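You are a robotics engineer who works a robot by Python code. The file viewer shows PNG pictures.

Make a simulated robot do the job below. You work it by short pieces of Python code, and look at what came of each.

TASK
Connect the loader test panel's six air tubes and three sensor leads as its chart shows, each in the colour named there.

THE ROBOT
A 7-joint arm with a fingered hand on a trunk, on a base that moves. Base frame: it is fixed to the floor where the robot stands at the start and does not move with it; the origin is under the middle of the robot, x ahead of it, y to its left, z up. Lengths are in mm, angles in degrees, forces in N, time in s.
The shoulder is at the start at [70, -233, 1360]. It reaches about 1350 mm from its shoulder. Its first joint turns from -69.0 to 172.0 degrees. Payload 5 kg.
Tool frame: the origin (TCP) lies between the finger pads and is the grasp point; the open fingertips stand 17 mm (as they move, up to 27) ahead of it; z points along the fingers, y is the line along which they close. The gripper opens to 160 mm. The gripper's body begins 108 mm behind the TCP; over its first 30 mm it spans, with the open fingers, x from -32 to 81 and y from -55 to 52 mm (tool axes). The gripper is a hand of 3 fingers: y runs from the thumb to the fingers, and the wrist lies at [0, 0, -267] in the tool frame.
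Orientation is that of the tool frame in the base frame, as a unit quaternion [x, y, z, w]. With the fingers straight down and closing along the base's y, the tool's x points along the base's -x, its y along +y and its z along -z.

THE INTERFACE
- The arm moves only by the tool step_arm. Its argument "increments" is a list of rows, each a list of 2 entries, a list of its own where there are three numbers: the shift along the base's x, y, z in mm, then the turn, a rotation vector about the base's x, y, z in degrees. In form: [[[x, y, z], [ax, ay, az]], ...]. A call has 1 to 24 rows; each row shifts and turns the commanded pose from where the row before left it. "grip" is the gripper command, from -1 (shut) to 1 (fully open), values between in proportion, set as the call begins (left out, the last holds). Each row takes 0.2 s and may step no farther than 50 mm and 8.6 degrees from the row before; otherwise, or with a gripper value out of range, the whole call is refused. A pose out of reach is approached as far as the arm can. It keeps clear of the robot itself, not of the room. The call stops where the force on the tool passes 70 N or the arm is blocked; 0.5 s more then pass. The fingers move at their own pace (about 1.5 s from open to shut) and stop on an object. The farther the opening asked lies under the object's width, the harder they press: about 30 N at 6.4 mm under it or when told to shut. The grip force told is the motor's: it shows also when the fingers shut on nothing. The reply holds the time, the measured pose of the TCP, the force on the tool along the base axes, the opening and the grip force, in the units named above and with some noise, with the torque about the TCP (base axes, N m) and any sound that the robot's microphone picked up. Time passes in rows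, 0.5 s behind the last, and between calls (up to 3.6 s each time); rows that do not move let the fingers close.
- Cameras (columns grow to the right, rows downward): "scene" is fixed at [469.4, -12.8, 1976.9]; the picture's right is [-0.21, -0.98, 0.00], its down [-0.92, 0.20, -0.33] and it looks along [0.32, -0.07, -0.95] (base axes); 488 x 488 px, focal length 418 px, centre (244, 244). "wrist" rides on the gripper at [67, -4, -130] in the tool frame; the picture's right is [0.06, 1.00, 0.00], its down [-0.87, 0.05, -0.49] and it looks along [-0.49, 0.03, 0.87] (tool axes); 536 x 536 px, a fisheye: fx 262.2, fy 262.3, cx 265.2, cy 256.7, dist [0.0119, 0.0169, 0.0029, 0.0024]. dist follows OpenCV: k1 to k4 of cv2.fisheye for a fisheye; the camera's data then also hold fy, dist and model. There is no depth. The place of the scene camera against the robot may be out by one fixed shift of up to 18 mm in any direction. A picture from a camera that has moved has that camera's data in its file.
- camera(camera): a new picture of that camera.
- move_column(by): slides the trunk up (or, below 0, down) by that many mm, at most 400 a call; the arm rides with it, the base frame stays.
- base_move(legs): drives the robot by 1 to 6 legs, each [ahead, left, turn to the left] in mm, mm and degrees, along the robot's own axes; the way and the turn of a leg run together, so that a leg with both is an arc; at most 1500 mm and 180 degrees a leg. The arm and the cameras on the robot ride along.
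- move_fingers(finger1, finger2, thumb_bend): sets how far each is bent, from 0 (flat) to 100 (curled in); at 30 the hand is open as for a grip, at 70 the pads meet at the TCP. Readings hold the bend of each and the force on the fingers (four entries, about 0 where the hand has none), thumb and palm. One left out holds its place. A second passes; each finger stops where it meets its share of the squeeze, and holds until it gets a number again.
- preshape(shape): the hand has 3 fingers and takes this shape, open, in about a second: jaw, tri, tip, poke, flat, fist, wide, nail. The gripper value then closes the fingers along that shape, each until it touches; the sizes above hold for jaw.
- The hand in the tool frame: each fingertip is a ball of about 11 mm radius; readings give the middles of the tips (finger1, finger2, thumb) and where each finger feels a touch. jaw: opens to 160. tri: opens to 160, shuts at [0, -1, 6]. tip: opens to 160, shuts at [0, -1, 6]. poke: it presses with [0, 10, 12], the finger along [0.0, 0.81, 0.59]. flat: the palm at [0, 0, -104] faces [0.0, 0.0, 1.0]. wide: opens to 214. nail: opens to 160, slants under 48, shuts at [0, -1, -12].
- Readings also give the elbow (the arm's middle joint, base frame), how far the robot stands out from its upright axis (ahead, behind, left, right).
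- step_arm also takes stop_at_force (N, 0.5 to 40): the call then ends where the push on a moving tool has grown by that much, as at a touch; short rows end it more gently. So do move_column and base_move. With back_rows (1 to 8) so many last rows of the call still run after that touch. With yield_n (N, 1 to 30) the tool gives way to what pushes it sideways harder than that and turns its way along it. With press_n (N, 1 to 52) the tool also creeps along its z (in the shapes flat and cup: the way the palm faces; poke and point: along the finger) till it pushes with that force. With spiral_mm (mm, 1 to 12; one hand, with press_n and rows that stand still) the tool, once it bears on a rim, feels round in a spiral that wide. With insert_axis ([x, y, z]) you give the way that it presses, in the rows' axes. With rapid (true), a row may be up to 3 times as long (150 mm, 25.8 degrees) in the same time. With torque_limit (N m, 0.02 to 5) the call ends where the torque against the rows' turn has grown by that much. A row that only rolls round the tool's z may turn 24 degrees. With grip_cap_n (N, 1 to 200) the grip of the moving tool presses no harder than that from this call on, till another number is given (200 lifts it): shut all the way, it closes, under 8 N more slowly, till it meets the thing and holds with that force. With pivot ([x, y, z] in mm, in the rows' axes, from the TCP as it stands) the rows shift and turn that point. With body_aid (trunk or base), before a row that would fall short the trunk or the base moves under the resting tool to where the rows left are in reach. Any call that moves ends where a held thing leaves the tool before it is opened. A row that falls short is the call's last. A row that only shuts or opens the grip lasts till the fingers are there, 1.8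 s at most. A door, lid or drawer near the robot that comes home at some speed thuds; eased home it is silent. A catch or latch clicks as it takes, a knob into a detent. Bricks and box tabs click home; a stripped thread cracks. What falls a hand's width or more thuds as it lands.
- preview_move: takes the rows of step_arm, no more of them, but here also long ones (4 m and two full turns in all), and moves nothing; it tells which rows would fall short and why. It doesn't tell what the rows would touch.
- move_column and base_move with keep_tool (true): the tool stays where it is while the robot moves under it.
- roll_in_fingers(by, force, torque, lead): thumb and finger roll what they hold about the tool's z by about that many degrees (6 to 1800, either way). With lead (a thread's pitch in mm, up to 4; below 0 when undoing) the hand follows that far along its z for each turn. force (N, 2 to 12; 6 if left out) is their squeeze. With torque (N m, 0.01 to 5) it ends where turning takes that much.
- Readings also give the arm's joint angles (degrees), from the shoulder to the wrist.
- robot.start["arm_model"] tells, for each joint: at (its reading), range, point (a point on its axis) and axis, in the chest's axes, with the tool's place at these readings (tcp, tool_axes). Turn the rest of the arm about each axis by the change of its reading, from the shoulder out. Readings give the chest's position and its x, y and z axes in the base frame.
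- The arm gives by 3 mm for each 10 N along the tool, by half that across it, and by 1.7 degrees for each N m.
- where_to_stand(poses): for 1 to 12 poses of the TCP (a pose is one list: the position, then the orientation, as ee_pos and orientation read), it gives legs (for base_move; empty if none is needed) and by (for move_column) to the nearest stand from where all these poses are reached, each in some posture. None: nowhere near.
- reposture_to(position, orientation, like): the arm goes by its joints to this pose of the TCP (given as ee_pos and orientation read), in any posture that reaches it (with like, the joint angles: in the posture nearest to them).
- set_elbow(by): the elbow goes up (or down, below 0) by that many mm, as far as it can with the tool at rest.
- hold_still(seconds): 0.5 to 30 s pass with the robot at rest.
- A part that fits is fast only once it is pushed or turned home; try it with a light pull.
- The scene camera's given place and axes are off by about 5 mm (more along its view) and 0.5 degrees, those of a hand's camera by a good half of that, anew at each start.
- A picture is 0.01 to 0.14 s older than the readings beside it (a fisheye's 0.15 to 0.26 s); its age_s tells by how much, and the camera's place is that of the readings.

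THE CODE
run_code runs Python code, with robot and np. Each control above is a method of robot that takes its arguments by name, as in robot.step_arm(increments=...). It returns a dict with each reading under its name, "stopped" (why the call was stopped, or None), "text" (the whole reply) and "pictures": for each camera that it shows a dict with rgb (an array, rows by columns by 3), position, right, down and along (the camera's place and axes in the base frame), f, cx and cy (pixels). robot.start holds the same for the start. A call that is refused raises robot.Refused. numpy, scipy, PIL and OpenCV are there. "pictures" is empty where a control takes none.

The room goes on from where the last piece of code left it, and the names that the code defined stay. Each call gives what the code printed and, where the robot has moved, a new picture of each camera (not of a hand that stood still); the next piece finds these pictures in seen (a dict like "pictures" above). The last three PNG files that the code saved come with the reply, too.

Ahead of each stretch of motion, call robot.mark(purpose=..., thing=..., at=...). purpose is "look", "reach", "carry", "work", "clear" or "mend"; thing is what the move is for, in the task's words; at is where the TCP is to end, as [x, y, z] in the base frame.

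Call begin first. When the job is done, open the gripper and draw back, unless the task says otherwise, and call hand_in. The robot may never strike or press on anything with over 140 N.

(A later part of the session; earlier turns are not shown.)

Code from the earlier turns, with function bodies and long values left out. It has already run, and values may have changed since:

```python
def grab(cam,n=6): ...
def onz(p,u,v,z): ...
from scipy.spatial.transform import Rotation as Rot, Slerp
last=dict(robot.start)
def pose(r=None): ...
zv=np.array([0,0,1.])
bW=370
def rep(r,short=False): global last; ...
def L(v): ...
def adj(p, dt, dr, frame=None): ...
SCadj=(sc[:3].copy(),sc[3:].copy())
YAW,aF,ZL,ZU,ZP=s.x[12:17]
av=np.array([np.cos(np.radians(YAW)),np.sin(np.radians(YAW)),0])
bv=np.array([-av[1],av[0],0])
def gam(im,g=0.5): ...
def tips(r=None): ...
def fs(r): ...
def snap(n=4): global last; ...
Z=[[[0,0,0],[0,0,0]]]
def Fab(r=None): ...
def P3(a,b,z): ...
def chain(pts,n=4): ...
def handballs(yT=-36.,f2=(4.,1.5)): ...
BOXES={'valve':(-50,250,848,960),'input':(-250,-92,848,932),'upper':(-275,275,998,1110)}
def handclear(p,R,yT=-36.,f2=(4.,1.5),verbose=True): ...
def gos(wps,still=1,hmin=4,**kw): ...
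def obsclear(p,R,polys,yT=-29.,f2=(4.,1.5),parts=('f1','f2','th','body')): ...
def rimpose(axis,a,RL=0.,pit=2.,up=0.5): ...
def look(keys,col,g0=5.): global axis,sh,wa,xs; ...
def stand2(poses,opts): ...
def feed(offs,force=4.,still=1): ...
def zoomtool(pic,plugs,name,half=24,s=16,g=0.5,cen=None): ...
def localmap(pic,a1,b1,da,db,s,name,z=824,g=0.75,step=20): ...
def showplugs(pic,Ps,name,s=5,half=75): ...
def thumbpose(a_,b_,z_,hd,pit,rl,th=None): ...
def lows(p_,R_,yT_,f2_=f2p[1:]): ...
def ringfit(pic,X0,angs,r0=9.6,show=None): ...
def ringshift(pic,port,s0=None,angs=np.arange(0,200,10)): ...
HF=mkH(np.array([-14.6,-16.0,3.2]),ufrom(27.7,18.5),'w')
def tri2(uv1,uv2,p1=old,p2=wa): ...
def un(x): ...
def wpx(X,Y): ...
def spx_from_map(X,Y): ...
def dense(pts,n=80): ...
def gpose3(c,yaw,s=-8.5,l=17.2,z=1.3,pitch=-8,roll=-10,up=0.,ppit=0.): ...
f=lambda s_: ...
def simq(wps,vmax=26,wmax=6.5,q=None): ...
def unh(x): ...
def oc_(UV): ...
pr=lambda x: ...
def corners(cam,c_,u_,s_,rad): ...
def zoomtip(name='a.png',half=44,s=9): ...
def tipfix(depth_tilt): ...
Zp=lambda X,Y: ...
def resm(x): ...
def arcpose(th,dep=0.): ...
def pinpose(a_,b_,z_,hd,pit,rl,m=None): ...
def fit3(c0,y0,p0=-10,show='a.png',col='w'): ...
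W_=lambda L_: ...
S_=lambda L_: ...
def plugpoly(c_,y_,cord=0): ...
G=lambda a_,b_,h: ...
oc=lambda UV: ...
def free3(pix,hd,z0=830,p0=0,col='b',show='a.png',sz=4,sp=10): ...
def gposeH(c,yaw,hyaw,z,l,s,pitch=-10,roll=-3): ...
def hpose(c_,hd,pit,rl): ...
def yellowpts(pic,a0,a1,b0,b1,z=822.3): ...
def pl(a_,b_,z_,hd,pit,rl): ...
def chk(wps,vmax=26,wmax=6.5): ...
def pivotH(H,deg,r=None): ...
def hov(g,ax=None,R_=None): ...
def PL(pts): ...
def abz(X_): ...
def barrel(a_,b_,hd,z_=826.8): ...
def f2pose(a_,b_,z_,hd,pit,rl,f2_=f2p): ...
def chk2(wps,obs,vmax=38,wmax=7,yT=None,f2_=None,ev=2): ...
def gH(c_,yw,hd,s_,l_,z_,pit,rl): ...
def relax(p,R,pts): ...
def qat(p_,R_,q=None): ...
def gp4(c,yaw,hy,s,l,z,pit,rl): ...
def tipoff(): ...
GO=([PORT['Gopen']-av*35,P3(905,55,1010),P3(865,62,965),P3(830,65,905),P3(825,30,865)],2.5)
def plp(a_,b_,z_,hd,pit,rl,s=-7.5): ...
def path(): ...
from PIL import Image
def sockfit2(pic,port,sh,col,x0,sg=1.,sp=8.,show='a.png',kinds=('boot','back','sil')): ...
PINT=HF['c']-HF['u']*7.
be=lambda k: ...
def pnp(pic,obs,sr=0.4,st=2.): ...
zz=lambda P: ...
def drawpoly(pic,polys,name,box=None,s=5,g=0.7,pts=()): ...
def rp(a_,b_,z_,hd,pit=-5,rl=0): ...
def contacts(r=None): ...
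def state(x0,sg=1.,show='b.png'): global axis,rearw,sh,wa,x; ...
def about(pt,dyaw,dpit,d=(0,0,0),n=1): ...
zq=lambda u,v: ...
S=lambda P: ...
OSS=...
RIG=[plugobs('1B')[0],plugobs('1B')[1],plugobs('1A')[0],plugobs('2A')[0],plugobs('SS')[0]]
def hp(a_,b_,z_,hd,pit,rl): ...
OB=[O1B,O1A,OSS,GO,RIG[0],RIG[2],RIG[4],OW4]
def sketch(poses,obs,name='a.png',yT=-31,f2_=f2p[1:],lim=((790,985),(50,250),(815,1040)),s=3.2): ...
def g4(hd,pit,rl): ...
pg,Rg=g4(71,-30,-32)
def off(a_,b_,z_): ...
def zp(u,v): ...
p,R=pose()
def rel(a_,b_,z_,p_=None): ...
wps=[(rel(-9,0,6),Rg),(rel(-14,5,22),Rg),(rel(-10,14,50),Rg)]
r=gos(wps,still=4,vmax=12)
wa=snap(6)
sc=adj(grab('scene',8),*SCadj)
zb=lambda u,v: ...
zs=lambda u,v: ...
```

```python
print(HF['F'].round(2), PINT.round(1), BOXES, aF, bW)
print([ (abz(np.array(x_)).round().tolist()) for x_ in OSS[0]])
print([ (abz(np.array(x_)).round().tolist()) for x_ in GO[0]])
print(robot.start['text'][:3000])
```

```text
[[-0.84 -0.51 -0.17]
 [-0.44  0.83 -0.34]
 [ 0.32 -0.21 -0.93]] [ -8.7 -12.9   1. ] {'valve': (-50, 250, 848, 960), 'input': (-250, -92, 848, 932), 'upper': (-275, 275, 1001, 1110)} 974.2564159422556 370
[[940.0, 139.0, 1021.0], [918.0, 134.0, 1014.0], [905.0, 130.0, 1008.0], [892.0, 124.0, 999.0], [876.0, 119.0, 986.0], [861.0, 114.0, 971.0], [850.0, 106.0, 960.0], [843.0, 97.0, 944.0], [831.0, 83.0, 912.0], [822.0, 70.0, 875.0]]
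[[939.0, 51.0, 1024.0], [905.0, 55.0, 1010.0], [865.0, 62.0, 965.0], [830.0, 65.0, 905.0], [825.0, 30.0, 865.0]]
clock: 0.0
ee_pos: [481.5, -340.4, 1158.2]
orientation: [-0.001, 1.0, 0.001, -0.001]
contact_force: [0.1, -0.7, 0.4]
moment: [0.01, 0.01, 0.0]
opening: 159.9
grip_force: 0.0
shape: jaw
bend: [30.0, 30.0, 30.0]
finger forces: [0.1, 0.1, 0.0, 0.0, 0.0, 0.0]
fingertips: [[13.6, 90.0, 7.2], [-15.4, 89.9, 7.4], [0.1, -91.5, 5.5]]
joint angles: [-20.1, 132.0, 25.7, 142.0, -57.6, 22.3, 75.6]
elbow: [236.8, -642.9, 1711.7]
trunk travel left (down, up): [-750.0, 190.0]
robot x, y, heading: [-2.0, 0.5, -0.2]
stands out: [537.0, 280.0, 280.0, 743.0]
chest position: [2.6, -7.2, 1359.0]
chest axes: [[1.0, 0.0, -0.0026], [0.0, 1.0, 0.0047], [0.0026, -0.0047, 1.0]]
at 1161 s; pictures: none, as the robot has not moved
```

```python
def Rtool(psi,tb=0.,ta=0.):
    """tool z down, y toward heading psi (panel axes); body leans toward +b by tb and toward -a by ta"""
    y_=av*np.cos(np.radians(psi))+bv*np.sin(np.radians(psi)); z_=-zv; R_=np.c_[np.cross(y_,z_),y_,z_]
    return (Rot.from_rotvec(-av*np.radians(tb))*Rot.from_rotvec(-bv*np.radians(ta))).as_matrix()@R_
p,R=pose(); A_=np.c_[av,bv,zv]
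print('now y,z axes',(A_.T@R[:,1]).round(2),(A_.T@R[:,2]).round(2))
Rt=Rtool(165,10,0); print((A_.T@Rt).round(2), Rot.from_matrix(Rt@R.T).magnitude()*57.3)
T30=np.array([0.1,-91.5,5.5])
O1B=([P3(*q_) for q_ in [(940,171,874),(925,172,874),(914,172,875),(910,162,876),(908,146,877),(907,130,879),(901,115,882),(894,97,886),(880,72,892)]],2.3)
O1A=([P3(*q_) for q_ in [(940,219,874),(920,219,873),(910,215,871),(898,200,870),(879,171,874),(870,161,877),(851,130,885),(838,108,888),(826,80,888)]],2.3)
OW4=([P3(*q_) for q_ in [(917,144,849),(910,138,857),(900,129,870),(892,115,879),(885,100,884),(876,85,888)]],2.3)
O2A_=([P3(*q_) for q_ in [(940,123,874),(925,121,873),(914,117,873),(905,104,876),(897,88,881)]],2.3)
OB=[O1B,O1A,OSS,GO,RIG[0],RIG[2],RIG[4],OW4,O2A_]
hb0=handballs
def hb30(yT=-36.,f2=(4.,1.5)):
    Bs=hb0(-34,f2); Bs['th']=chain([((0,-91.5,5.5),11),((0,-90,-20),13.5),((0,-88,-52),15),((0,-42,-104),16)])+[(np.array([-7,-102,14.]),0.5),(np.array([7,-102,14.]),0.5)]; return Bs
def tp(a_,b_,z_,R_=None):
    R_=Rt if R_ is None else R_
    return P3(a_,b_,z_)-R_@T30,R_
handballs=hb30
for q_ in [(927,152,903),(927,149,885),(928,146,870),(929,143,853),(905,135,853),(872,135,855)]:
    pp,RR=tp(*q_); print(q_,abz(pp).round(),handclear(pp,RR,-34,(0,-1),False),obsclear(pp,RR,OB,-34,(0,-1)),'f1,f2',[abz(pp+RR@np.array(t)).round() for t in last['fingertips'][:2]])
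handballs=hb0
wps=[(0.5*(p+tp(927,152,903)[0])+zv*10,Rot.from_matrix([R,Rt]).mean().as_matrix()),tp(927,152,905)]
chk2(wps,OB,ev=1)
```

```text
now y,z axes [-0.74 -0.53 -0.41] [ 0.61 -0.28 -0.74]
[[-0.26 -0.97 -0.  ]
 [-0.95  0.25 -0.17]
 [ 0.17 -0.04 -0.98]] 54.78334390685972
(927, 152, 903) [839. 176. 904.] 34.8 [18.8, 32.6, 31.9, 87.3, 20.6, 58.5, 47.9, 35.1, 26.4] f1,f2 [array([820., 168., 916.]), array([842., 191., 902.])]
(927, 149, 885) [839. 173. 886.] 34.8 [7.0, 26.9, 37.2, 75.9, 14.9, 56.0, 58.9, 20.9, 13.6] f1,f2 [array([820., 165., 898.]), array([842., 188., 884.])]
(928, 146, 870) [840. 170. 871.] 33.8 [5.2, 24.0, 27.7, 66.0, 13.9, 54.6, 67.7, 9.6, 11.4] f1,f2 [array([821., 162., 883.]), array([843., 185., 869.])]
(929, 143, 853) [841. 167. 854.] 33.0 [3.4, 28.4, 16.9, 57.1, 12.0, 53.4, 72.9, -0.6, 10.0] f1,f2 [array([822., 159., 866.]), array([844., 182., 852.])]
(905, 135, 853) [817. 159. 854.] 56.9 [-11.8, 22.9, 32.6, 64.0, 35.6, 70.6, 88.7, -10.9, 8.8] f1,f2 [array([798., 151., 866.]), array([820., 174., 852.])]
(872, 135, 855) [784. 159. 856.] 89.8 [21.2, -4.3, 37.8, 69.8, 65.0, 91.4, 114.2, 14.9, 32.6] f1,f2 [array([765., 151., 868.]), array([787., 174., 854.])]
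0 [889. 172. 896.] q [  54.   29.  -63.   55.  -43.  -65. -100.] hc 43.9 [18.6, 3.9, 36.2, 54.5, 29.5, 34.1, 88.9, 36.6, 50.1]
1 [886. 172. 899.] q [ 54.  28. -59.  54. -45. -66. -98.] hc 46.2 [22.2, 7.2, 39.0, 59.0, 31.7, 37.3, 85.4, 40.2, 54.0]
2 [880. 172. 904.] q [ 53.  26. -52.  51. -50. -69. -95.] hc 46.6 [26.2, 13.3, 44.1, 66.8, 36.3, 43.3, 78.5, 47.1, 61.6]
3 [874. 173. 907.] q [ 53.  24. -45.  48. -55. -71. -92.] hc 46.2 [28.5, 18.7, 48.2, 72.9, 40.8, 49.1, 72.3, 53.6, 61.6]
4 [868. 174. 910.] q [ 54.  22. -39.  44. -58. -73. -89.] hc 46.2 [28.9, 23.2, 51.9, 77.7, 44.2, 54.3, 67.2, 54.8, 60.0]
5 [863. 174. 910.] q [ 54.  20. -33.  40. -61. -75. -86.] hc 46.5 [28.1, 24.9, 54.7, 82.5, 47.4, 59.0, 63.6, 51.0, 58.3]
6 [857. 175. 910.] q [ 55.  19. -28.  36. -63. -76. -84.] hc 47.2 [27.9, 26.5, 51.1, 85.7, 51.0, 63.9, 61.0, 46.9, 56.5]
7 [851. 175. 910.] q [ 57.  17. -23.  31. -64. -77. -82.] hc 48.8 [28.5, 23.6, 45.9, 87.4, 55.4, 69.1, 58.7, 43.6, 55.2]
8 [845. 176. 909.] q [ 58.  16. -19.  26. -64. -78. -80.] hc 51.3 [30.0, 19.1, 40.5, 89.3, 60.3, 74.7, 57.8, 41.7, 55.2]
9 [841. 176. 907.] q [ 60.  16. -16.  23. -63. -78. -80.] hc 53.9 [32.1, 14.8, 36.9, 89.6, 63.5, 77.6, 57.2, 41.2, 56.1]
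10 [839. 176. 906.] q [ 60.  16. -14.  21. -63. -78. -80.] hc 55.2 [33.4, 12.6, 35.4, 88.4, 64.4, 78.8, 57.4, 41.4, 56.9]
at 1161 s; pictures: none, as the robot has not moved
```

```python
Rt=Rtool(170,12,9); print((A_.T@Rt).round(2), Rot.from_matrix(Rt@R.T).magnitude()*57.3)
T30=np.array([0.1,-81.6,5.5])
def hb30(yT=-36.,f2=(4.,1.5)):
    Bs=hb0(-34,f2); Bs['th']=chain([((0,-81.6,5.5),11),((0,-83,-20),13.5),((0,-86,-52),15),((0,-42,-104),16)])+[(np.array([-7,-91,15.]),0.5),(np.array([7,-91,15.]),0.5)]; return Bs
handballs=hb30
for q_ in [(928,152,908),(928,149,885),(929,146,870),(930,143,855),(905,135,855),(872,135,857)]:
    pp,RR=tp(*q_); print(q_,abz(pp).round(),handclear(pp,RR,-34,(0,-1),False),obsclear(pp,RR,OB,-34,(0,-1)),'f1,f2',[abz(pp+RR@np.array(t)).round() for t in last['fingertips'][:2]])
handballs=hb0
wps=[(0.5*(p+tp(928,152,912)[0])+zv*10,Rot.from_matrix([R,Rt]).mean().as_matrix()),tp(928,152,914)]
chk2(wps,OB,ev=1)
```

```text
[[-0.17 -0.97  0.16]
 [-0.97  0.14 -0.21]
 [ 0.18 -0.19 -0.97]] 45.015178798960186
(928, 152, 908) [848. 164. 898.] 33.9 [23.5, 16.8, 30.1, 76.7, 23.8, 60.2, 46.4, 39.2, 31.0] f1,f2 [array([828., 155., 907.]), array([850., 180., 896.])]
(928, 149, 885) [848. 162. 875.] 33.9 [7.9, 12.9, 31.5, 65.3, 13.7, 55.7, 63.1, 21.5, 14.2] f1,f2 [array([828., 152., 884.]), array([850., 176., 873.])]
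(929, 146, 870) [849. 158. 860.] 32.9 [5.5, 16.9, 21.3, 56.6, 13.5, 54.4, 73.0, 10.3, 11.3] f1,f2 [array([829., 149., 869.]), array([851., 174., 858.])]
(930, 143, 855) [850. 156. 845.] 32.0 [3.4, 26.4, 12.0, 48.7, 12.3, 53.5, 83.2, 1.1, 10.1] f1,f2 [array([830., 146., 854.]), array([852., 170., 843.])]
(905, 135, 855) [825. 148. 845.] 56.9 [-10.2, 22.4, 31.8, 57.7, 36.6, 71.3, 96.7, -11.3, 9.2] f1,f2 [array([805., 138., 854.]), array([827., 162., 843.])]
(872, 135, 857) [792. 148. 847.] 89.9 [22.3, -5.4, 37.8, 69.5, 66.2, 92.4, 116.0, 15.4, 33.0] f1,f2 [array([772., 138., 856.]), array([794., 162., 845.])]
0 [889. 172. 896.] q [  54.   29.  -63.   55.  -43.  -65. -100.] hc 43.9 [18.6, 3.9, 36.2, 54.5, 29.5, 34.1, 88.9, 36.6, 50.1]
1 [886. 171. 899.] q [ 54.  29. -59.  54. -45. -66. -98.] hc 46.0 [21.9, 7.2, 38.1, 57.9, 31.8, 37.8, 84.7, 39.6, 53.4]
2 [881. 170. 904.] q [ 53.  27. -53.  52. -49. -68. -95.] hc 47.3 [26.3, 13.1, 41.6, 63.8, 36.5, 44.7, 76.6, 45.2, 59.8]
3 [875. 169. 907.] q [ 52.  25. -46.  50. -53. -70. -92.] hc 47.4 [28.6, 17.5, 44.4, 68.2, 39.9, 51.0, 69.4, 50.2, 59.5]
4 [870. 168. 909.] q [ 52.  24. -40.  48. -57. -72. -89.] hc 47.7 [28.4, 20.6, 46.9, 71.3, 42.8, 56.5, 63.6, 51.9, 56.8]
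5 [865. 167. 909.] q [ 52.  22. -35.  45. -60. -74. -86.] hc 48.2 [27.1, 21.2, 49.0, 74.4, 45.5, 61.5, 59.5, 47.9, 53.8]
6 [859. 166. 909.] q [ 53.  21. -30.  42. -62. -75. -83.] hc 49.0 [25.8, 21.0, 43.9, 76.5, 48.7, 66.7, 56.7, 42.6, 50.6]
7 [854. 166. 907.] q [ 53.  20. -25.  39. -64. -76. -80.] hc 50.4 [24.5, 20.6, 38.0, 76.9, 52.4, 71.9, 55.0, 37.5, 47.4]
8 [850. 165. 905.] q [ 54.  19. -21.  37. -65. -77. -78.] hc 51.9 [24.2, 19.7, 33.4, 77.0, 55.4, 76.0, 54.9, 34.0, 45.6]
9 [848. 164. 904.] q [ 54.  19. -20.  36. -65. -77. -77.] hc 52.8 [24.3, 17.3, 31.4, 77.0, 57.0, 77.9, 55.4, 32.4, 45.1]
at 1161 s; pictures: none, as the robot has not moved
```

```python
robot.mark(purpose='mend',thing='white air tube (2B to swing drive out), to draw it out from under the 1B tube',at=L(tp(875,135,856)[0]))
r=gos(wps,still=0,vmax=20,wmax=7)
r=rep(robot.move_fingers(thumb_bend=35)); r=rep(robot.step_arm(increments=Z*2)); fs(r)
wa=snap(6); print([abz(t).round(1) for t in tips()])
Image.fromarray(gam(wa['rgb'],0.7)).resize((1072,1072),Image.BICUBIC).save('a.png')
sc=adj(grab('scene',8),*SCadj)
drawpoly(sc,[O1B[0],O1A[0],OW4[0],O2A_[0]],'c.png',box=(150,180,290,320),s=7,pts=[tips()[2]])
```

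```text
sim end q [ 54.  19. -20.  36. -65. -77. -77.] min margin 19 min clear 62 rows 9
   hand clear start 44 min 46 end 53
ee_pos [866.5, 39.0, 905.9] | contact_force [0.2, -0.1, 0.9] | moment [0.02, 0.01, -0.02] | opening 39.4 | grip_force 0.1 | joint angles [54.0, 18.5, -18.9, 36.3, -67.1, -78.1, -76.3] | elbow [406.4, -100.5, 1256.3]  
     ["joints allow a turn about the tool's z of: [360.0, -120.0]"]
ee_pos [866.0, 38.9, 905.4] | contact_force [0.5, -0.2, 0.0] | moment [0.02, 0.03, 0.0] | opening 87.3 | grip_force 0.1 | joint angles [54.0, 18.5, -18.9, 36.3, -67.1, -78.1, -76.3] | elbow [407.1, -96.6, 1257.2]  
     ['mean force: [0.04, 0.18, 0.18]']
ee_pos [866.1, 38.8, 905.5] | contact_force [0.4, -1.0, 0.0] | moment [-0.04, 0.0, -0.04] | opening 88.7 | grip_force 0.1 | joint angles [54.0, 18.5, -18.9, 36.3, -67.1, -78.1, -76.3] | elbow [409.6, -97.7, 1258.0]  
     ['mean force: [0.25, -0.25, -0.14]', "joints allow a turn about the tool's z of: [360.0, -120.0]"]
   tips [[14.5, 15.8, -9.7], [-15.3, 0.7, -0.6], [-0.3, -85.8, 5.1]] [72.0, 75.0, 36.0] ff [0.1, 0.1, 0.0, 0.0, 0.1, 0.0] dist 88.0
[array([832.1, 154.3, 915.3]), array([853.2, 179.2, 903.7]), array([935.8, 151.9, 916.6])]
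at 1167 s; pictures: scene, wrist, a.png, c.png
```

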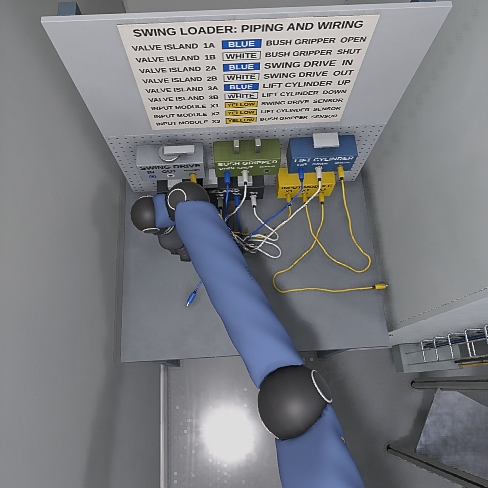

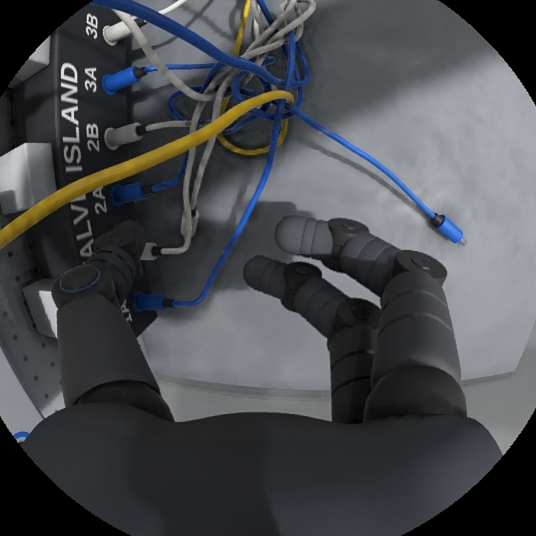

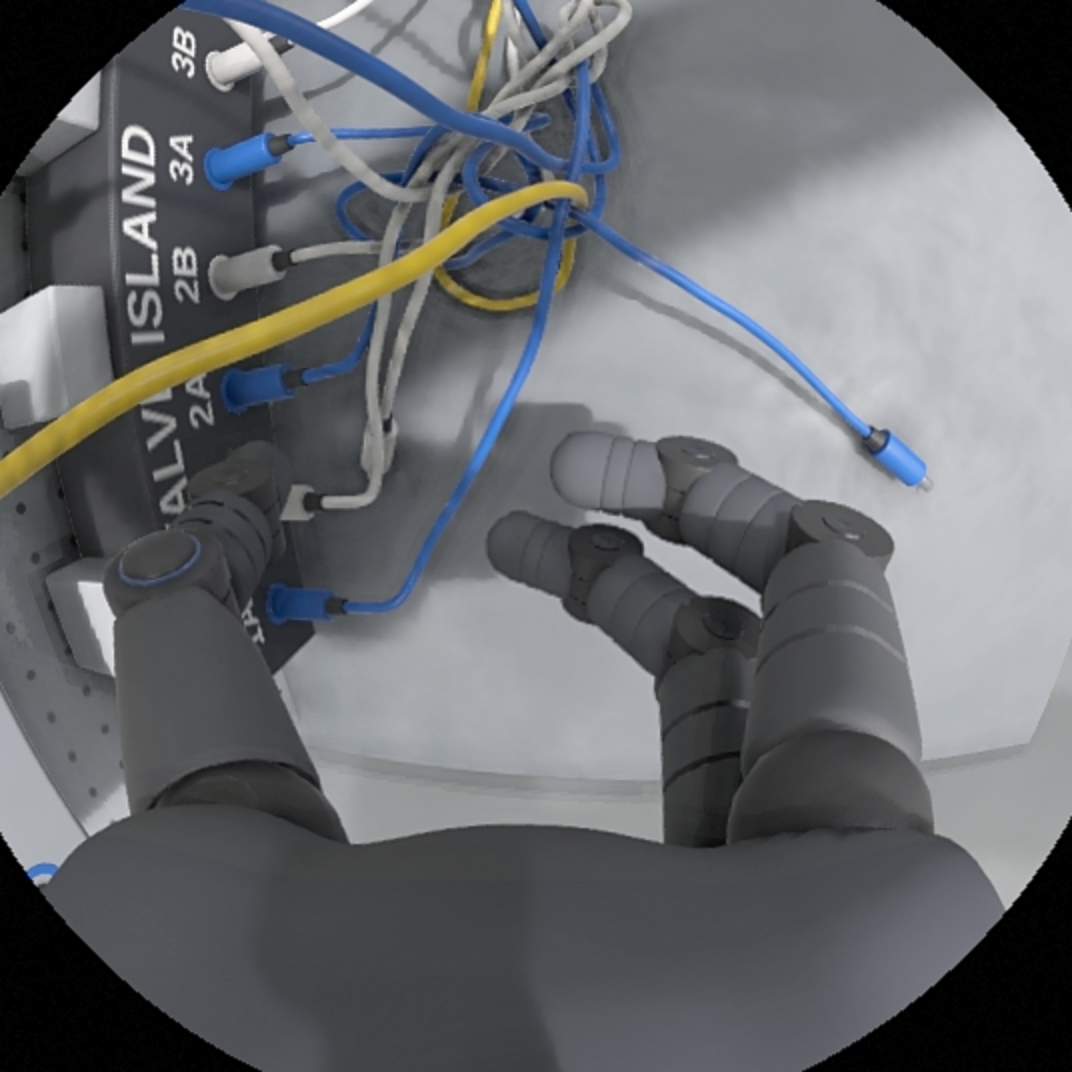

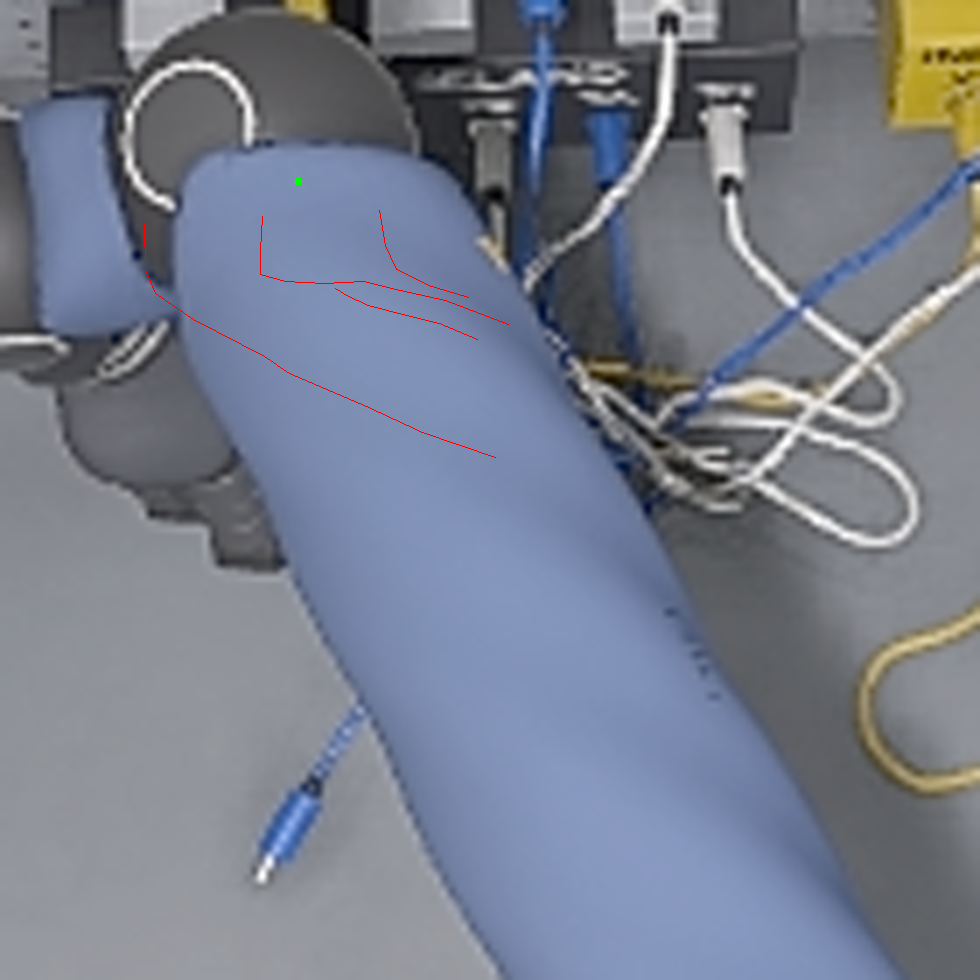

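```python
T30=np.array([-0.3,-85.8,5.1])
wa=snap(10)
Image.fromarray(gam(wa['rgb'],0.6)[110:320,120:300]).resize((900,1050),Image.BICUBIC).save('b.png')
c4b=free3((190.5,224),70,836,-35,'w','a.png',sz=2,sp=8)
print('cam',abz(wa['position']).round())
drawpoly(wa,[O1B[0],O1A[0],OW4[0],O2A_[0]],'c.png',box=(120,70,330,320),s=4,g=0.6)
```

```text
fit a,b,z 927.8 156.6 841.3 heading 53.7 pitch -35.4 {'boot': 6, 'front': 14, 'back': 6, 'sil': 26} rms 0.37 sd [1.2 0.3 2.3 0.7 1.1] f2 [-57.3  73.6  35.8] th [-42.8  -9.2  61.9] yaw off -5.5
cam [ 824.  124. 1048.]
at 1167 s; pictures: b.png, a.png, c.png
```

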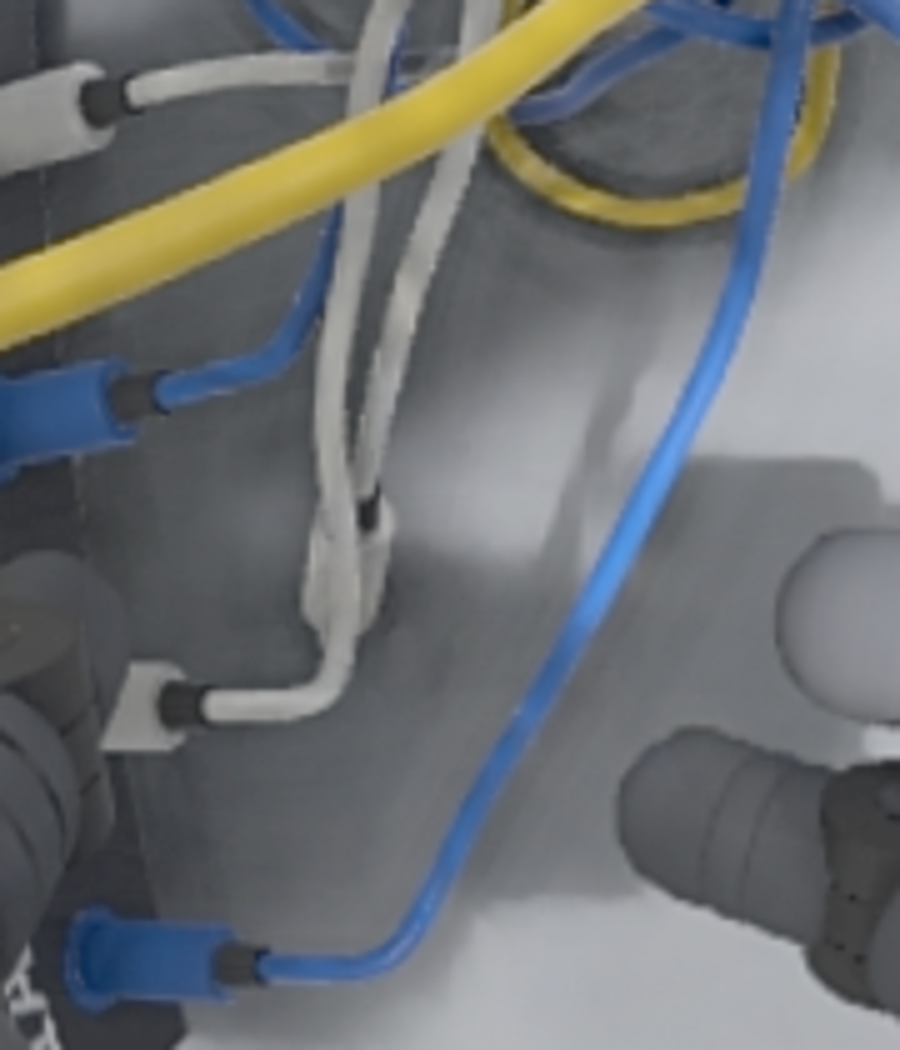

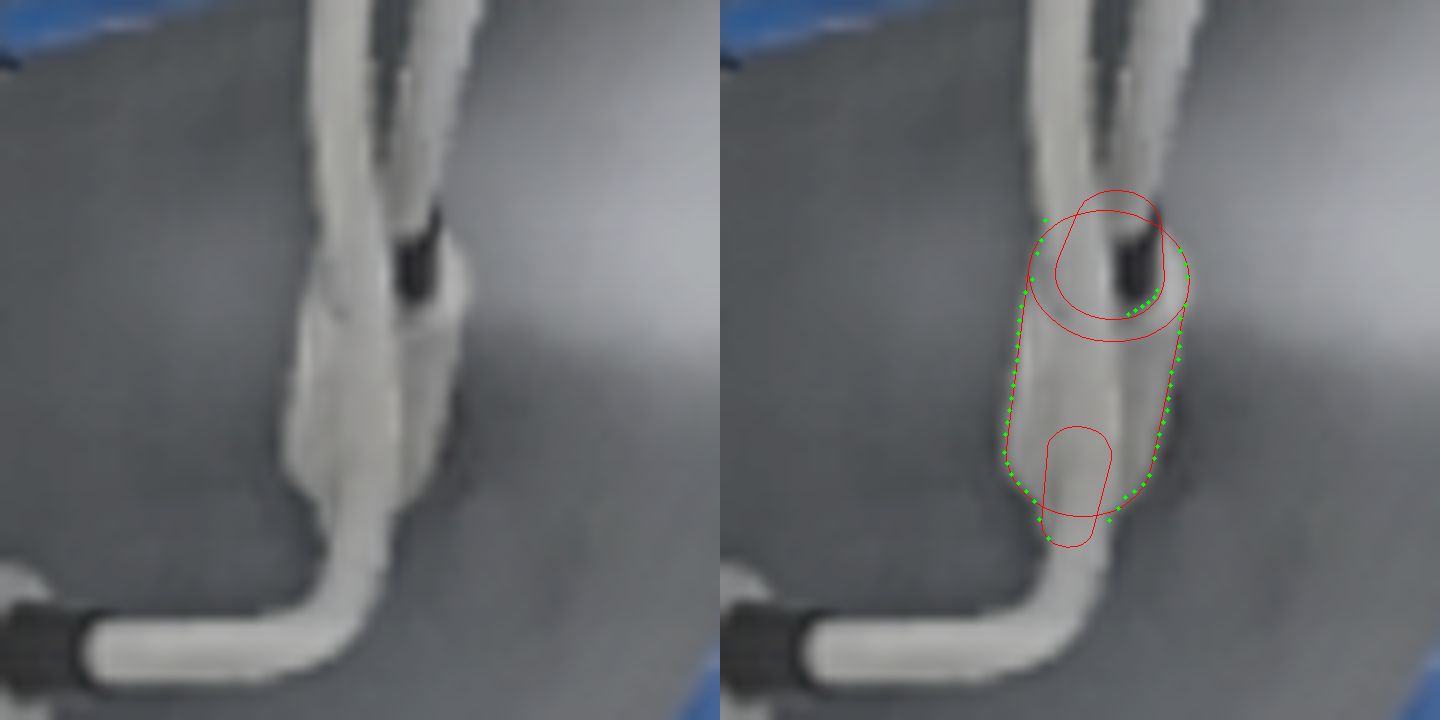

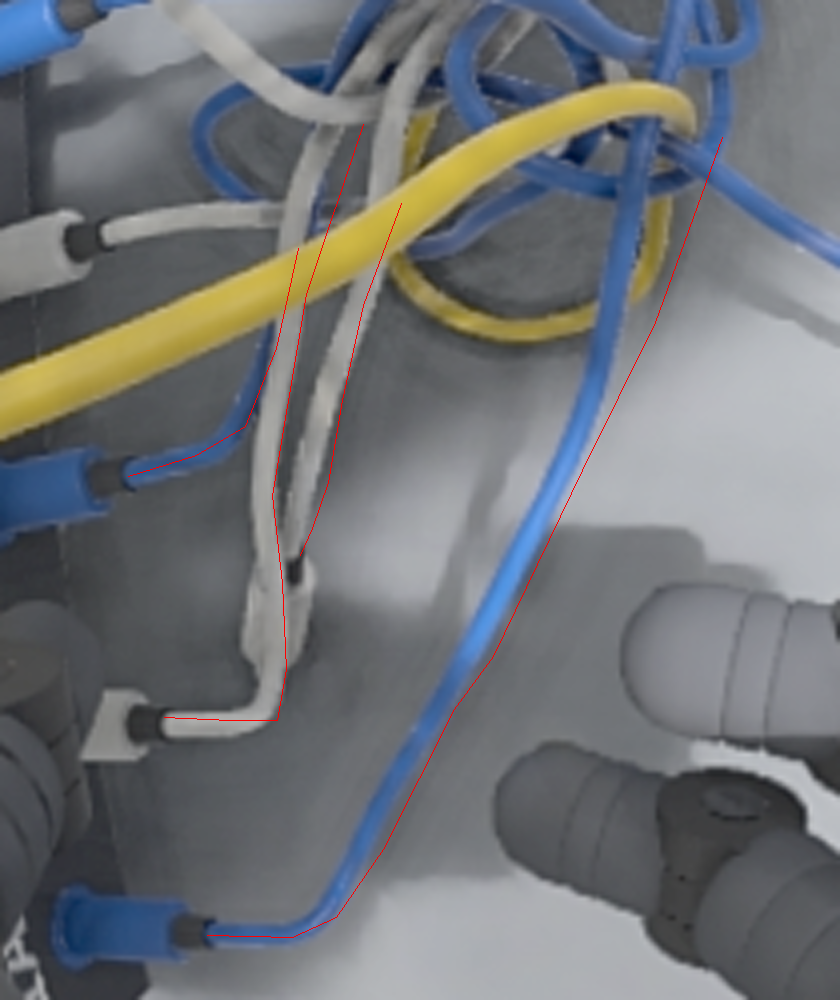

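```python
def hb30(yT=-36.,f2=(4.,1.5)):
    Bs=hb0(-34,f2); Bs['th']=chain([((0,-85.8,5.1),11),((0,-88,-20),13.5),((0,-92,-52),15),((0,-42,-104),16)])+[(np.array([-7,-95,15.]),0.5),(np.array([7,-95,15.]),0.5)]; return Bs
handballs=hb30
p,R=pose(); dlt=tips()[2]-(tp(928,152,914)[0]+Rt@np.array([0,-85.8,5.1])); 
def tp2(a_,b_,z_): return P3(a_,b_,z_)-R@T30,R
wps=[tp2(931,147,888),tp2(931,144,868),tp2(927,139,858),tp2(905,135,857),tp2(880,135,858)]
chk2(wps,OB,vmax=14,ev=1)
r=gos(wps,still=3,vmax=14,stop_at_force=6); fs(r); Fab(r)
wa=snap(6); print([abz(t).round(1) for t in tips()])
Image.fromarray(gam(wa['rgb'],0.6)[20:340,90:370]).resize((980,1120),Image.BICUBIC).save('a.png')
```

```text
0 [851. 164. 906.] q [ 55.  19. -20.  34. -65. -76. -79.] hc 26.3 [33.6, 20.0, 25.8, 76.7, 29.5, 63.0, 35.6, 49.7, 38.0]
1 [850. 163. 900.] q [ 54.  19. -20.  34. -64. -76. -79.] hc 27.7 [28.7, 16.0, 27.5, 75.3, 24.9, 61.2, 40.3, 43.9, 32.0]
2 [847. 161. 888.] q [ 54.  19. -21.  34. -63. -75. -80.] hc 30.0 [18.4, 12.9, 32.3, 71.4, 17.8, 58.9, 50.3, 32.9, 20.5]
3 [846. 159. 875.] q [ 53.  19. -23.  34. -61. -74. -81.] hc 30.9 [11.1, 13.2, 31.5, 64.1, 15.1, 57.6, 60.5, 23.0, 11.5]
4 [847. 157. 862.] q [ 53.  19. -24.  33. -59. -72. -82.] hc 30.8 [8.6, 17.2, 23.5, 57.6, 13.6, 55.7, 69.9, 13.5, 9.4]
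5 [845. 153. 850.] q [ 53.  19. -25.  32. -58. -71. -83.] hc 32.6 [4.9, 25.6, 16.7, 50.8, 15.4, 57.2, 80.1, 3.6, 6.6]
6 [836. 150. 847.] q [ 51.  19. -24.  35. -59. -72. -81.] hc 41.3 [-3.8, 32.7, 21.8, 52.5, 22.8, 62.3, 86.7, -4.3, 5.2]
7 [822. 148. 846.] q [ 49.  20. -22.  38. -63. -74. -78.] hc 55.2 [-11.9, 24.8, 33.9, 59.8, 34.9, 70.4, 94.9, -11.9, 7.8]
8 [810. 146. 847.] q [ 48.  20. -20.  41. -66. -75. -75.] hc 67.8 [-0.3, 15.0, 34.7, 68.0, 46.0, 78.1, 101.6, -4.4, 14.2]
9 [800. 147. 847.] q [ 47.  20. -19.  43. -68. -77. -73.] hc 77.4 [9.2, 6.6, 36.1, 71.5, 54.3, 83.7, 107.1, 3.6, 21.8]
10 [796. 147. 848.] q [ 46.  20. -18.  44. -69. -77. -72.] hc 81.8 [13.6, 2.6, 36.5, 70.8, 58.3, 86.4, 109.3, 7.7, 25.7]
sim end q [ 46.  20. -18.  44. -69. -77. -72.] min margin 15 min clear 90 rows 10
   hand clear start 26 min 28 end 82
ee_pos [811.0, 28.9, 847.0] | contact_force [5.0, 0.6, 1.2] | moment [-0.04, 0.03, 0.07] | opening 90.0 | grip_force 0.2 | joint angles [46.0, 19.7, -18.4, 45.1, -70.9, -77.8, -70.2] | elbow [369.2, -126.2, 1199.1] | STOP stopped in row 11: the force on the tool changed by as much as was asked; the commanded pose now lies on the row's line, as far along as the tool got
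     ["joints allow a turn about the tool's z of: [360.0, -130.0]", "stopped in row 11: the force on the tool changed by as much as was asked; the commanded pose now lies on the row's line, as far along as the tool got"]
   tips [[14.5, 15.8, -9.7], [-15.3, 0.7, -0.6], [-0.4, -87.9, 2.7]] [72.0, 75.0, 34.0] ff [0.1, 0.0, 0.1, 0.0, 0.0, 0.0] dist 89.9
   F mean a,b,z [4.9 1.3 1.2] now [4.9 1.3 1.2]
[array([778.1, 136.6, 857.3]), array([799. , 161.7, 845.8]), array([883.5, 135.2, 861.7])]
at 1172 s; pictures: scene, wrist, a.png
```

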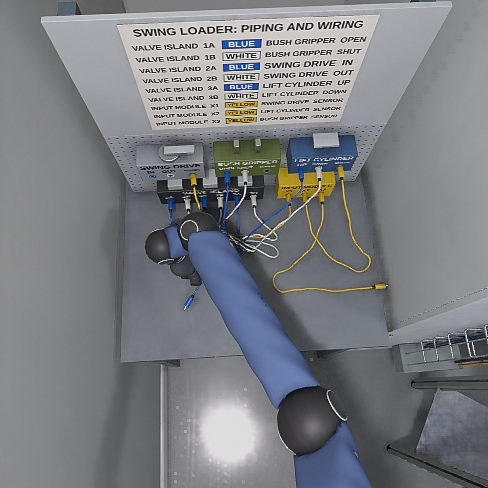

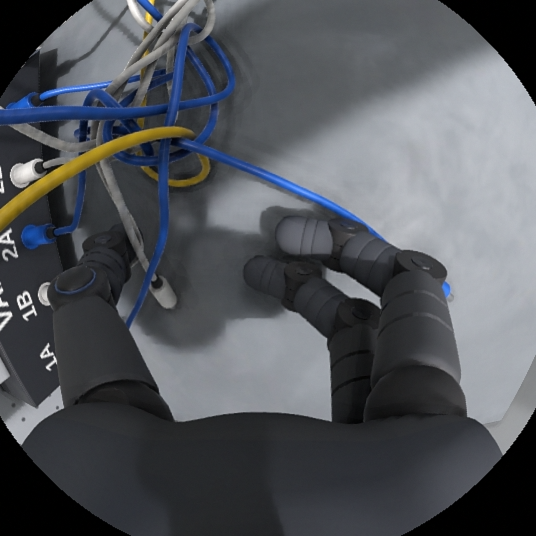

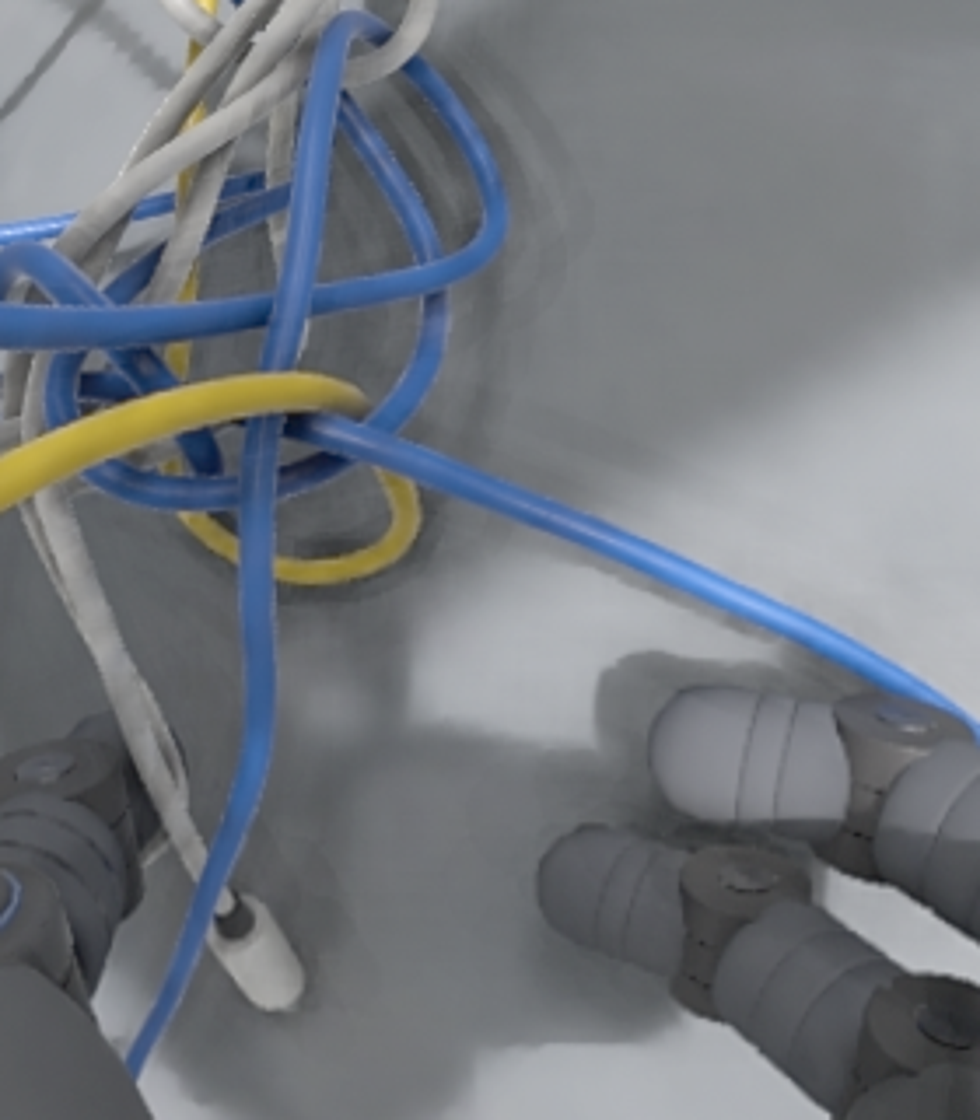

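```python
wa=snap(16)
Image.fromarray(gam(wa['rgb'],0.5)[170:320,90:200]).resize((880,1200),Image.BICUBIC).save('b.png')
c4b=free3((163,293),110,836,-35,'w','a.png',sz=4,sp=10)
print('cam',abz(wa['position']).round()); 
zb=lambda u,v:(90+(u+.5)/3.5-.5,20+(v+.5)/3.5-.5)
for nm,pts in (('white',[(40,490),(80,590),(120,690),(160,780),(195,860),(225,905)]),('1B',[(178,760),(180,800),(150,858)]),('1A',[(262,430),(258,600),(255,760),(215,880),(180,970),(135,1070)])):
    for q_ in pts:
        print(nm,q_,[abz(onz(wa,*zb(*q_),z_)).round()[:2].tolist() for z_ in (845,855,865,875,885,895)])
```

```text
fit a,b,z 875.9 180.5 839.3 heading 76.6 pitch -37.1 {'boot': 17, 'front': 17, 'back': 5, 'sil': 26} rms 0.23 sd [1.1 0.6 1.4 0.6 0.4] f2 [-32.7  70.5 -16.5] th [-47.3 -17.8  -7.7] yaw off -28.2
cam [769. 106. 990.]
white (40, 490) [[909.0, 80.0], [899.0, 82.0], [890.0, 83.0], [880.0, 85.0], [870.0, 87.0], [860.0, 89.0]]
white (80, 590) [[901.0, 101.0], [892.0, 102.0], [882.0, 102.0], [873.0, 102.0], [864.0, 103.0], [855.0, 103.0]]
white (120, 690) [[894.0, 122.0], [885.0, 121.0], [876.0, 120.0], [868.0, 119.0], [859.0, 118.0], [851.0, 117.0]]
white (160, 780) [[887.0, 141.0], [879.0, 139.0], [871.0, 136.0], [863.0, 134.0], [854.0, 131.0], [846.0, 129.0]]
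white (195, 860) [[882.0, 158.0], [874.0, 154.0], [866.0, 151.0], [859.0, 147.0], [851.0, 144.0], [843.0, 140.0]]
white (225, 905) [[877.0, 167.0], [870.0, 163.0], [862.0, 159.0], [854.0, 155.0], [847.0, 150.0], [840.0, 146.0]]
1B (178, 760) [[882.0, 137.0], [874.0, 135.0], [866.0, 133.0], [858.0, 131.0], [851.0, 129.0], [843.0, 126.0]]
1B (180, 800) [[883.0, 145.0], [875.0, 142.0], [867.0, 140.0], [859.0, 137.0], [852.0, 134.0], [844.0, 132.0]]
1B (150, 858) [[894.0, 157.0], [885.0, 154.0], [877.0, 150.0], [868.0, 147.0], [859.0, 143.0], [851.0, 140.0]]
1A (262, 430) [[854.0, 78.0], [848.0, 80.0], [842.0, 82.0], [837.0, 84.0], [831.0, 86.0], [825.0, 88.0]]
1A (258, 600) [[858.0, 109.0], [852.0, 108.0], [846.0, 108.0], [840.0, 108.0], [834.0, 108.0], [828.0, 108.0]]
1A (255, 760) [[864.0, 138.0], [857.0, 136.0], [850.0, 134.0], [844.0, 131.0], [837.0, 129.0], [831.0, 127.0]]
1A (215, 880) [[878.0, 162.0], [871.0, 158.0], [863.0, 154.0], [856.0, 150.0], [848.0, 146.0], [840.0, 143.0]]
1A (180, 970) [[893.0, 183.0], [884.0, 177.0], [876.0, 172.0], [867.0, 167.0], [859.0, 162.0], [850.0, 156.0]]
1A (135, 1070) [[915.0, 210.0], [905.0, 203.0], [895.0, 196.0], [885.0, 189.0], [875.0, 182.0], [865.0, 174.0]]
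at 1172 s; pictures: b.png, a.png
```

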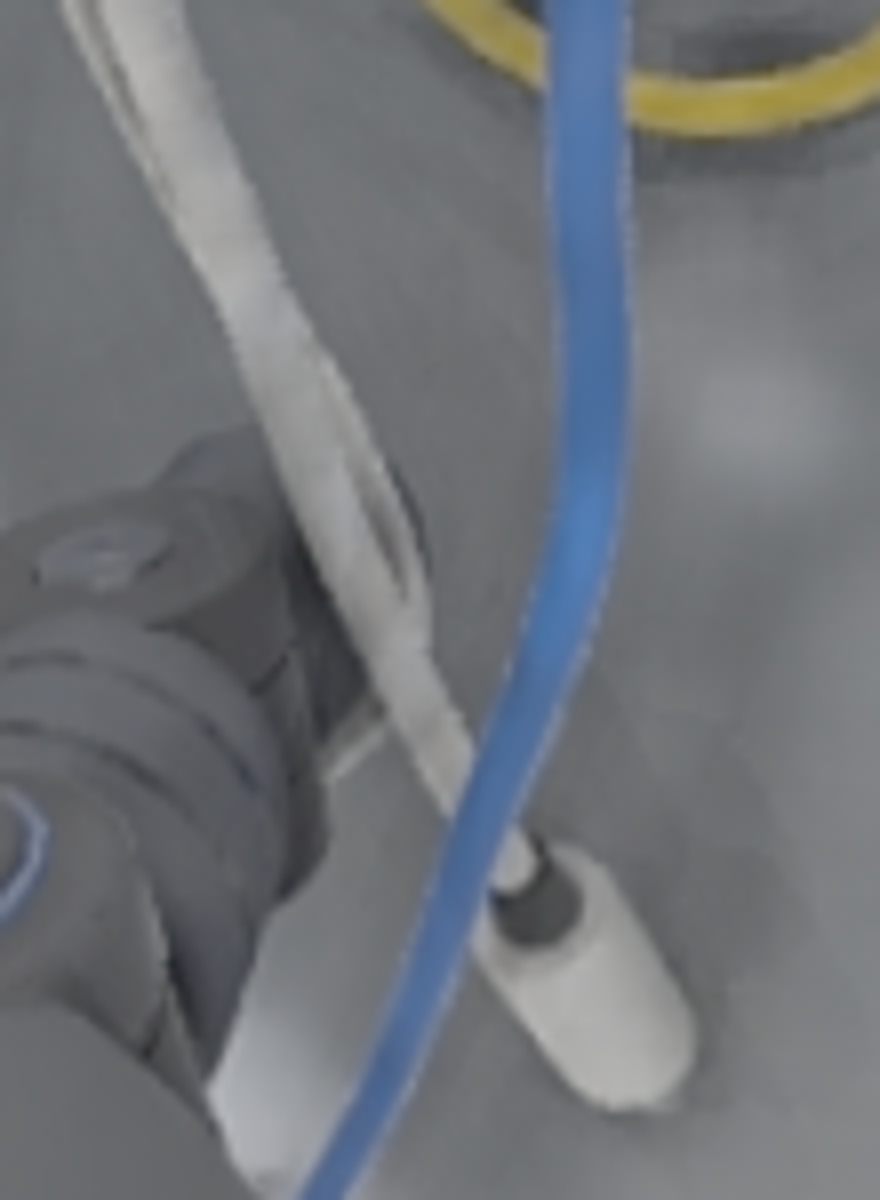

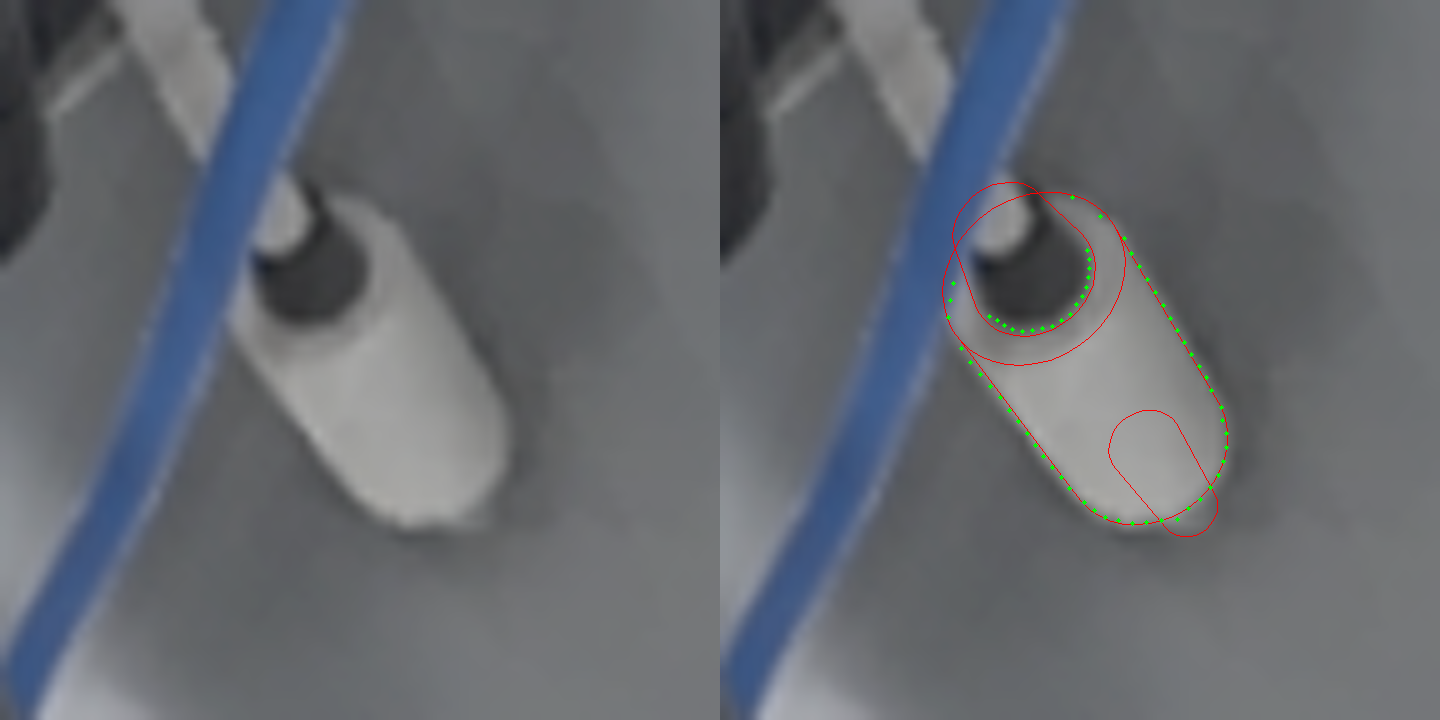

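```python
wps=[tp2(908,138,860)]
r=gos(wps,still=3,vmax=7); fs(r); Fab(r)
wa=snap(10); print([abz(t).round(1) for t in tips()])
Image.fromarray(gam(wa['rgb'],0.55)[60:340,90:300]).resize((840,1120),Image.BICUBIC).save('a.png')
```

```text
sim end q [ 50.  20. -23.  38. -63. -73. -77.] min margin 15 min clear 104 rows 6
   hand clear start 80 min 54 end 54
ee_pos [837.8, 28.9, 849.2] | contact_force [-0.2, -0.6, 0.4] | moment [0.02, 0.01, 0.0] | opening 87.9 | grip_force 0.0 | joint angles [49.5, 19.8, -22.2, 39.5, -64.9, -74.2, -75.5] | elbow [387.1, -118.9, 1224.7]  
     ['mean force: [0.16, -0.02, 0.4]', "joints allow a turn about the tool's z of: [360.0, -160.0]"]
   tips [[14.5, 15.8, -9.7], [-15.3, 0.7, -0.6], [0.1, -83.7, 4.6]] [72.0, 75.0, 36.0] ff [0.1, 0.1, 0.1, 0.0, 0.1, 0.0] dist 86.0
   F mean a,b,z [0.2 0.  0.4] now [-0.1 -0.6  0.4]
[array([805.3, 140.6, 857.9]), array([826.4, 165.6, 846.5]), array([906.9, 138.5, 859.8])]
at 1175 s; pictures: scene, wrist, a.png
```

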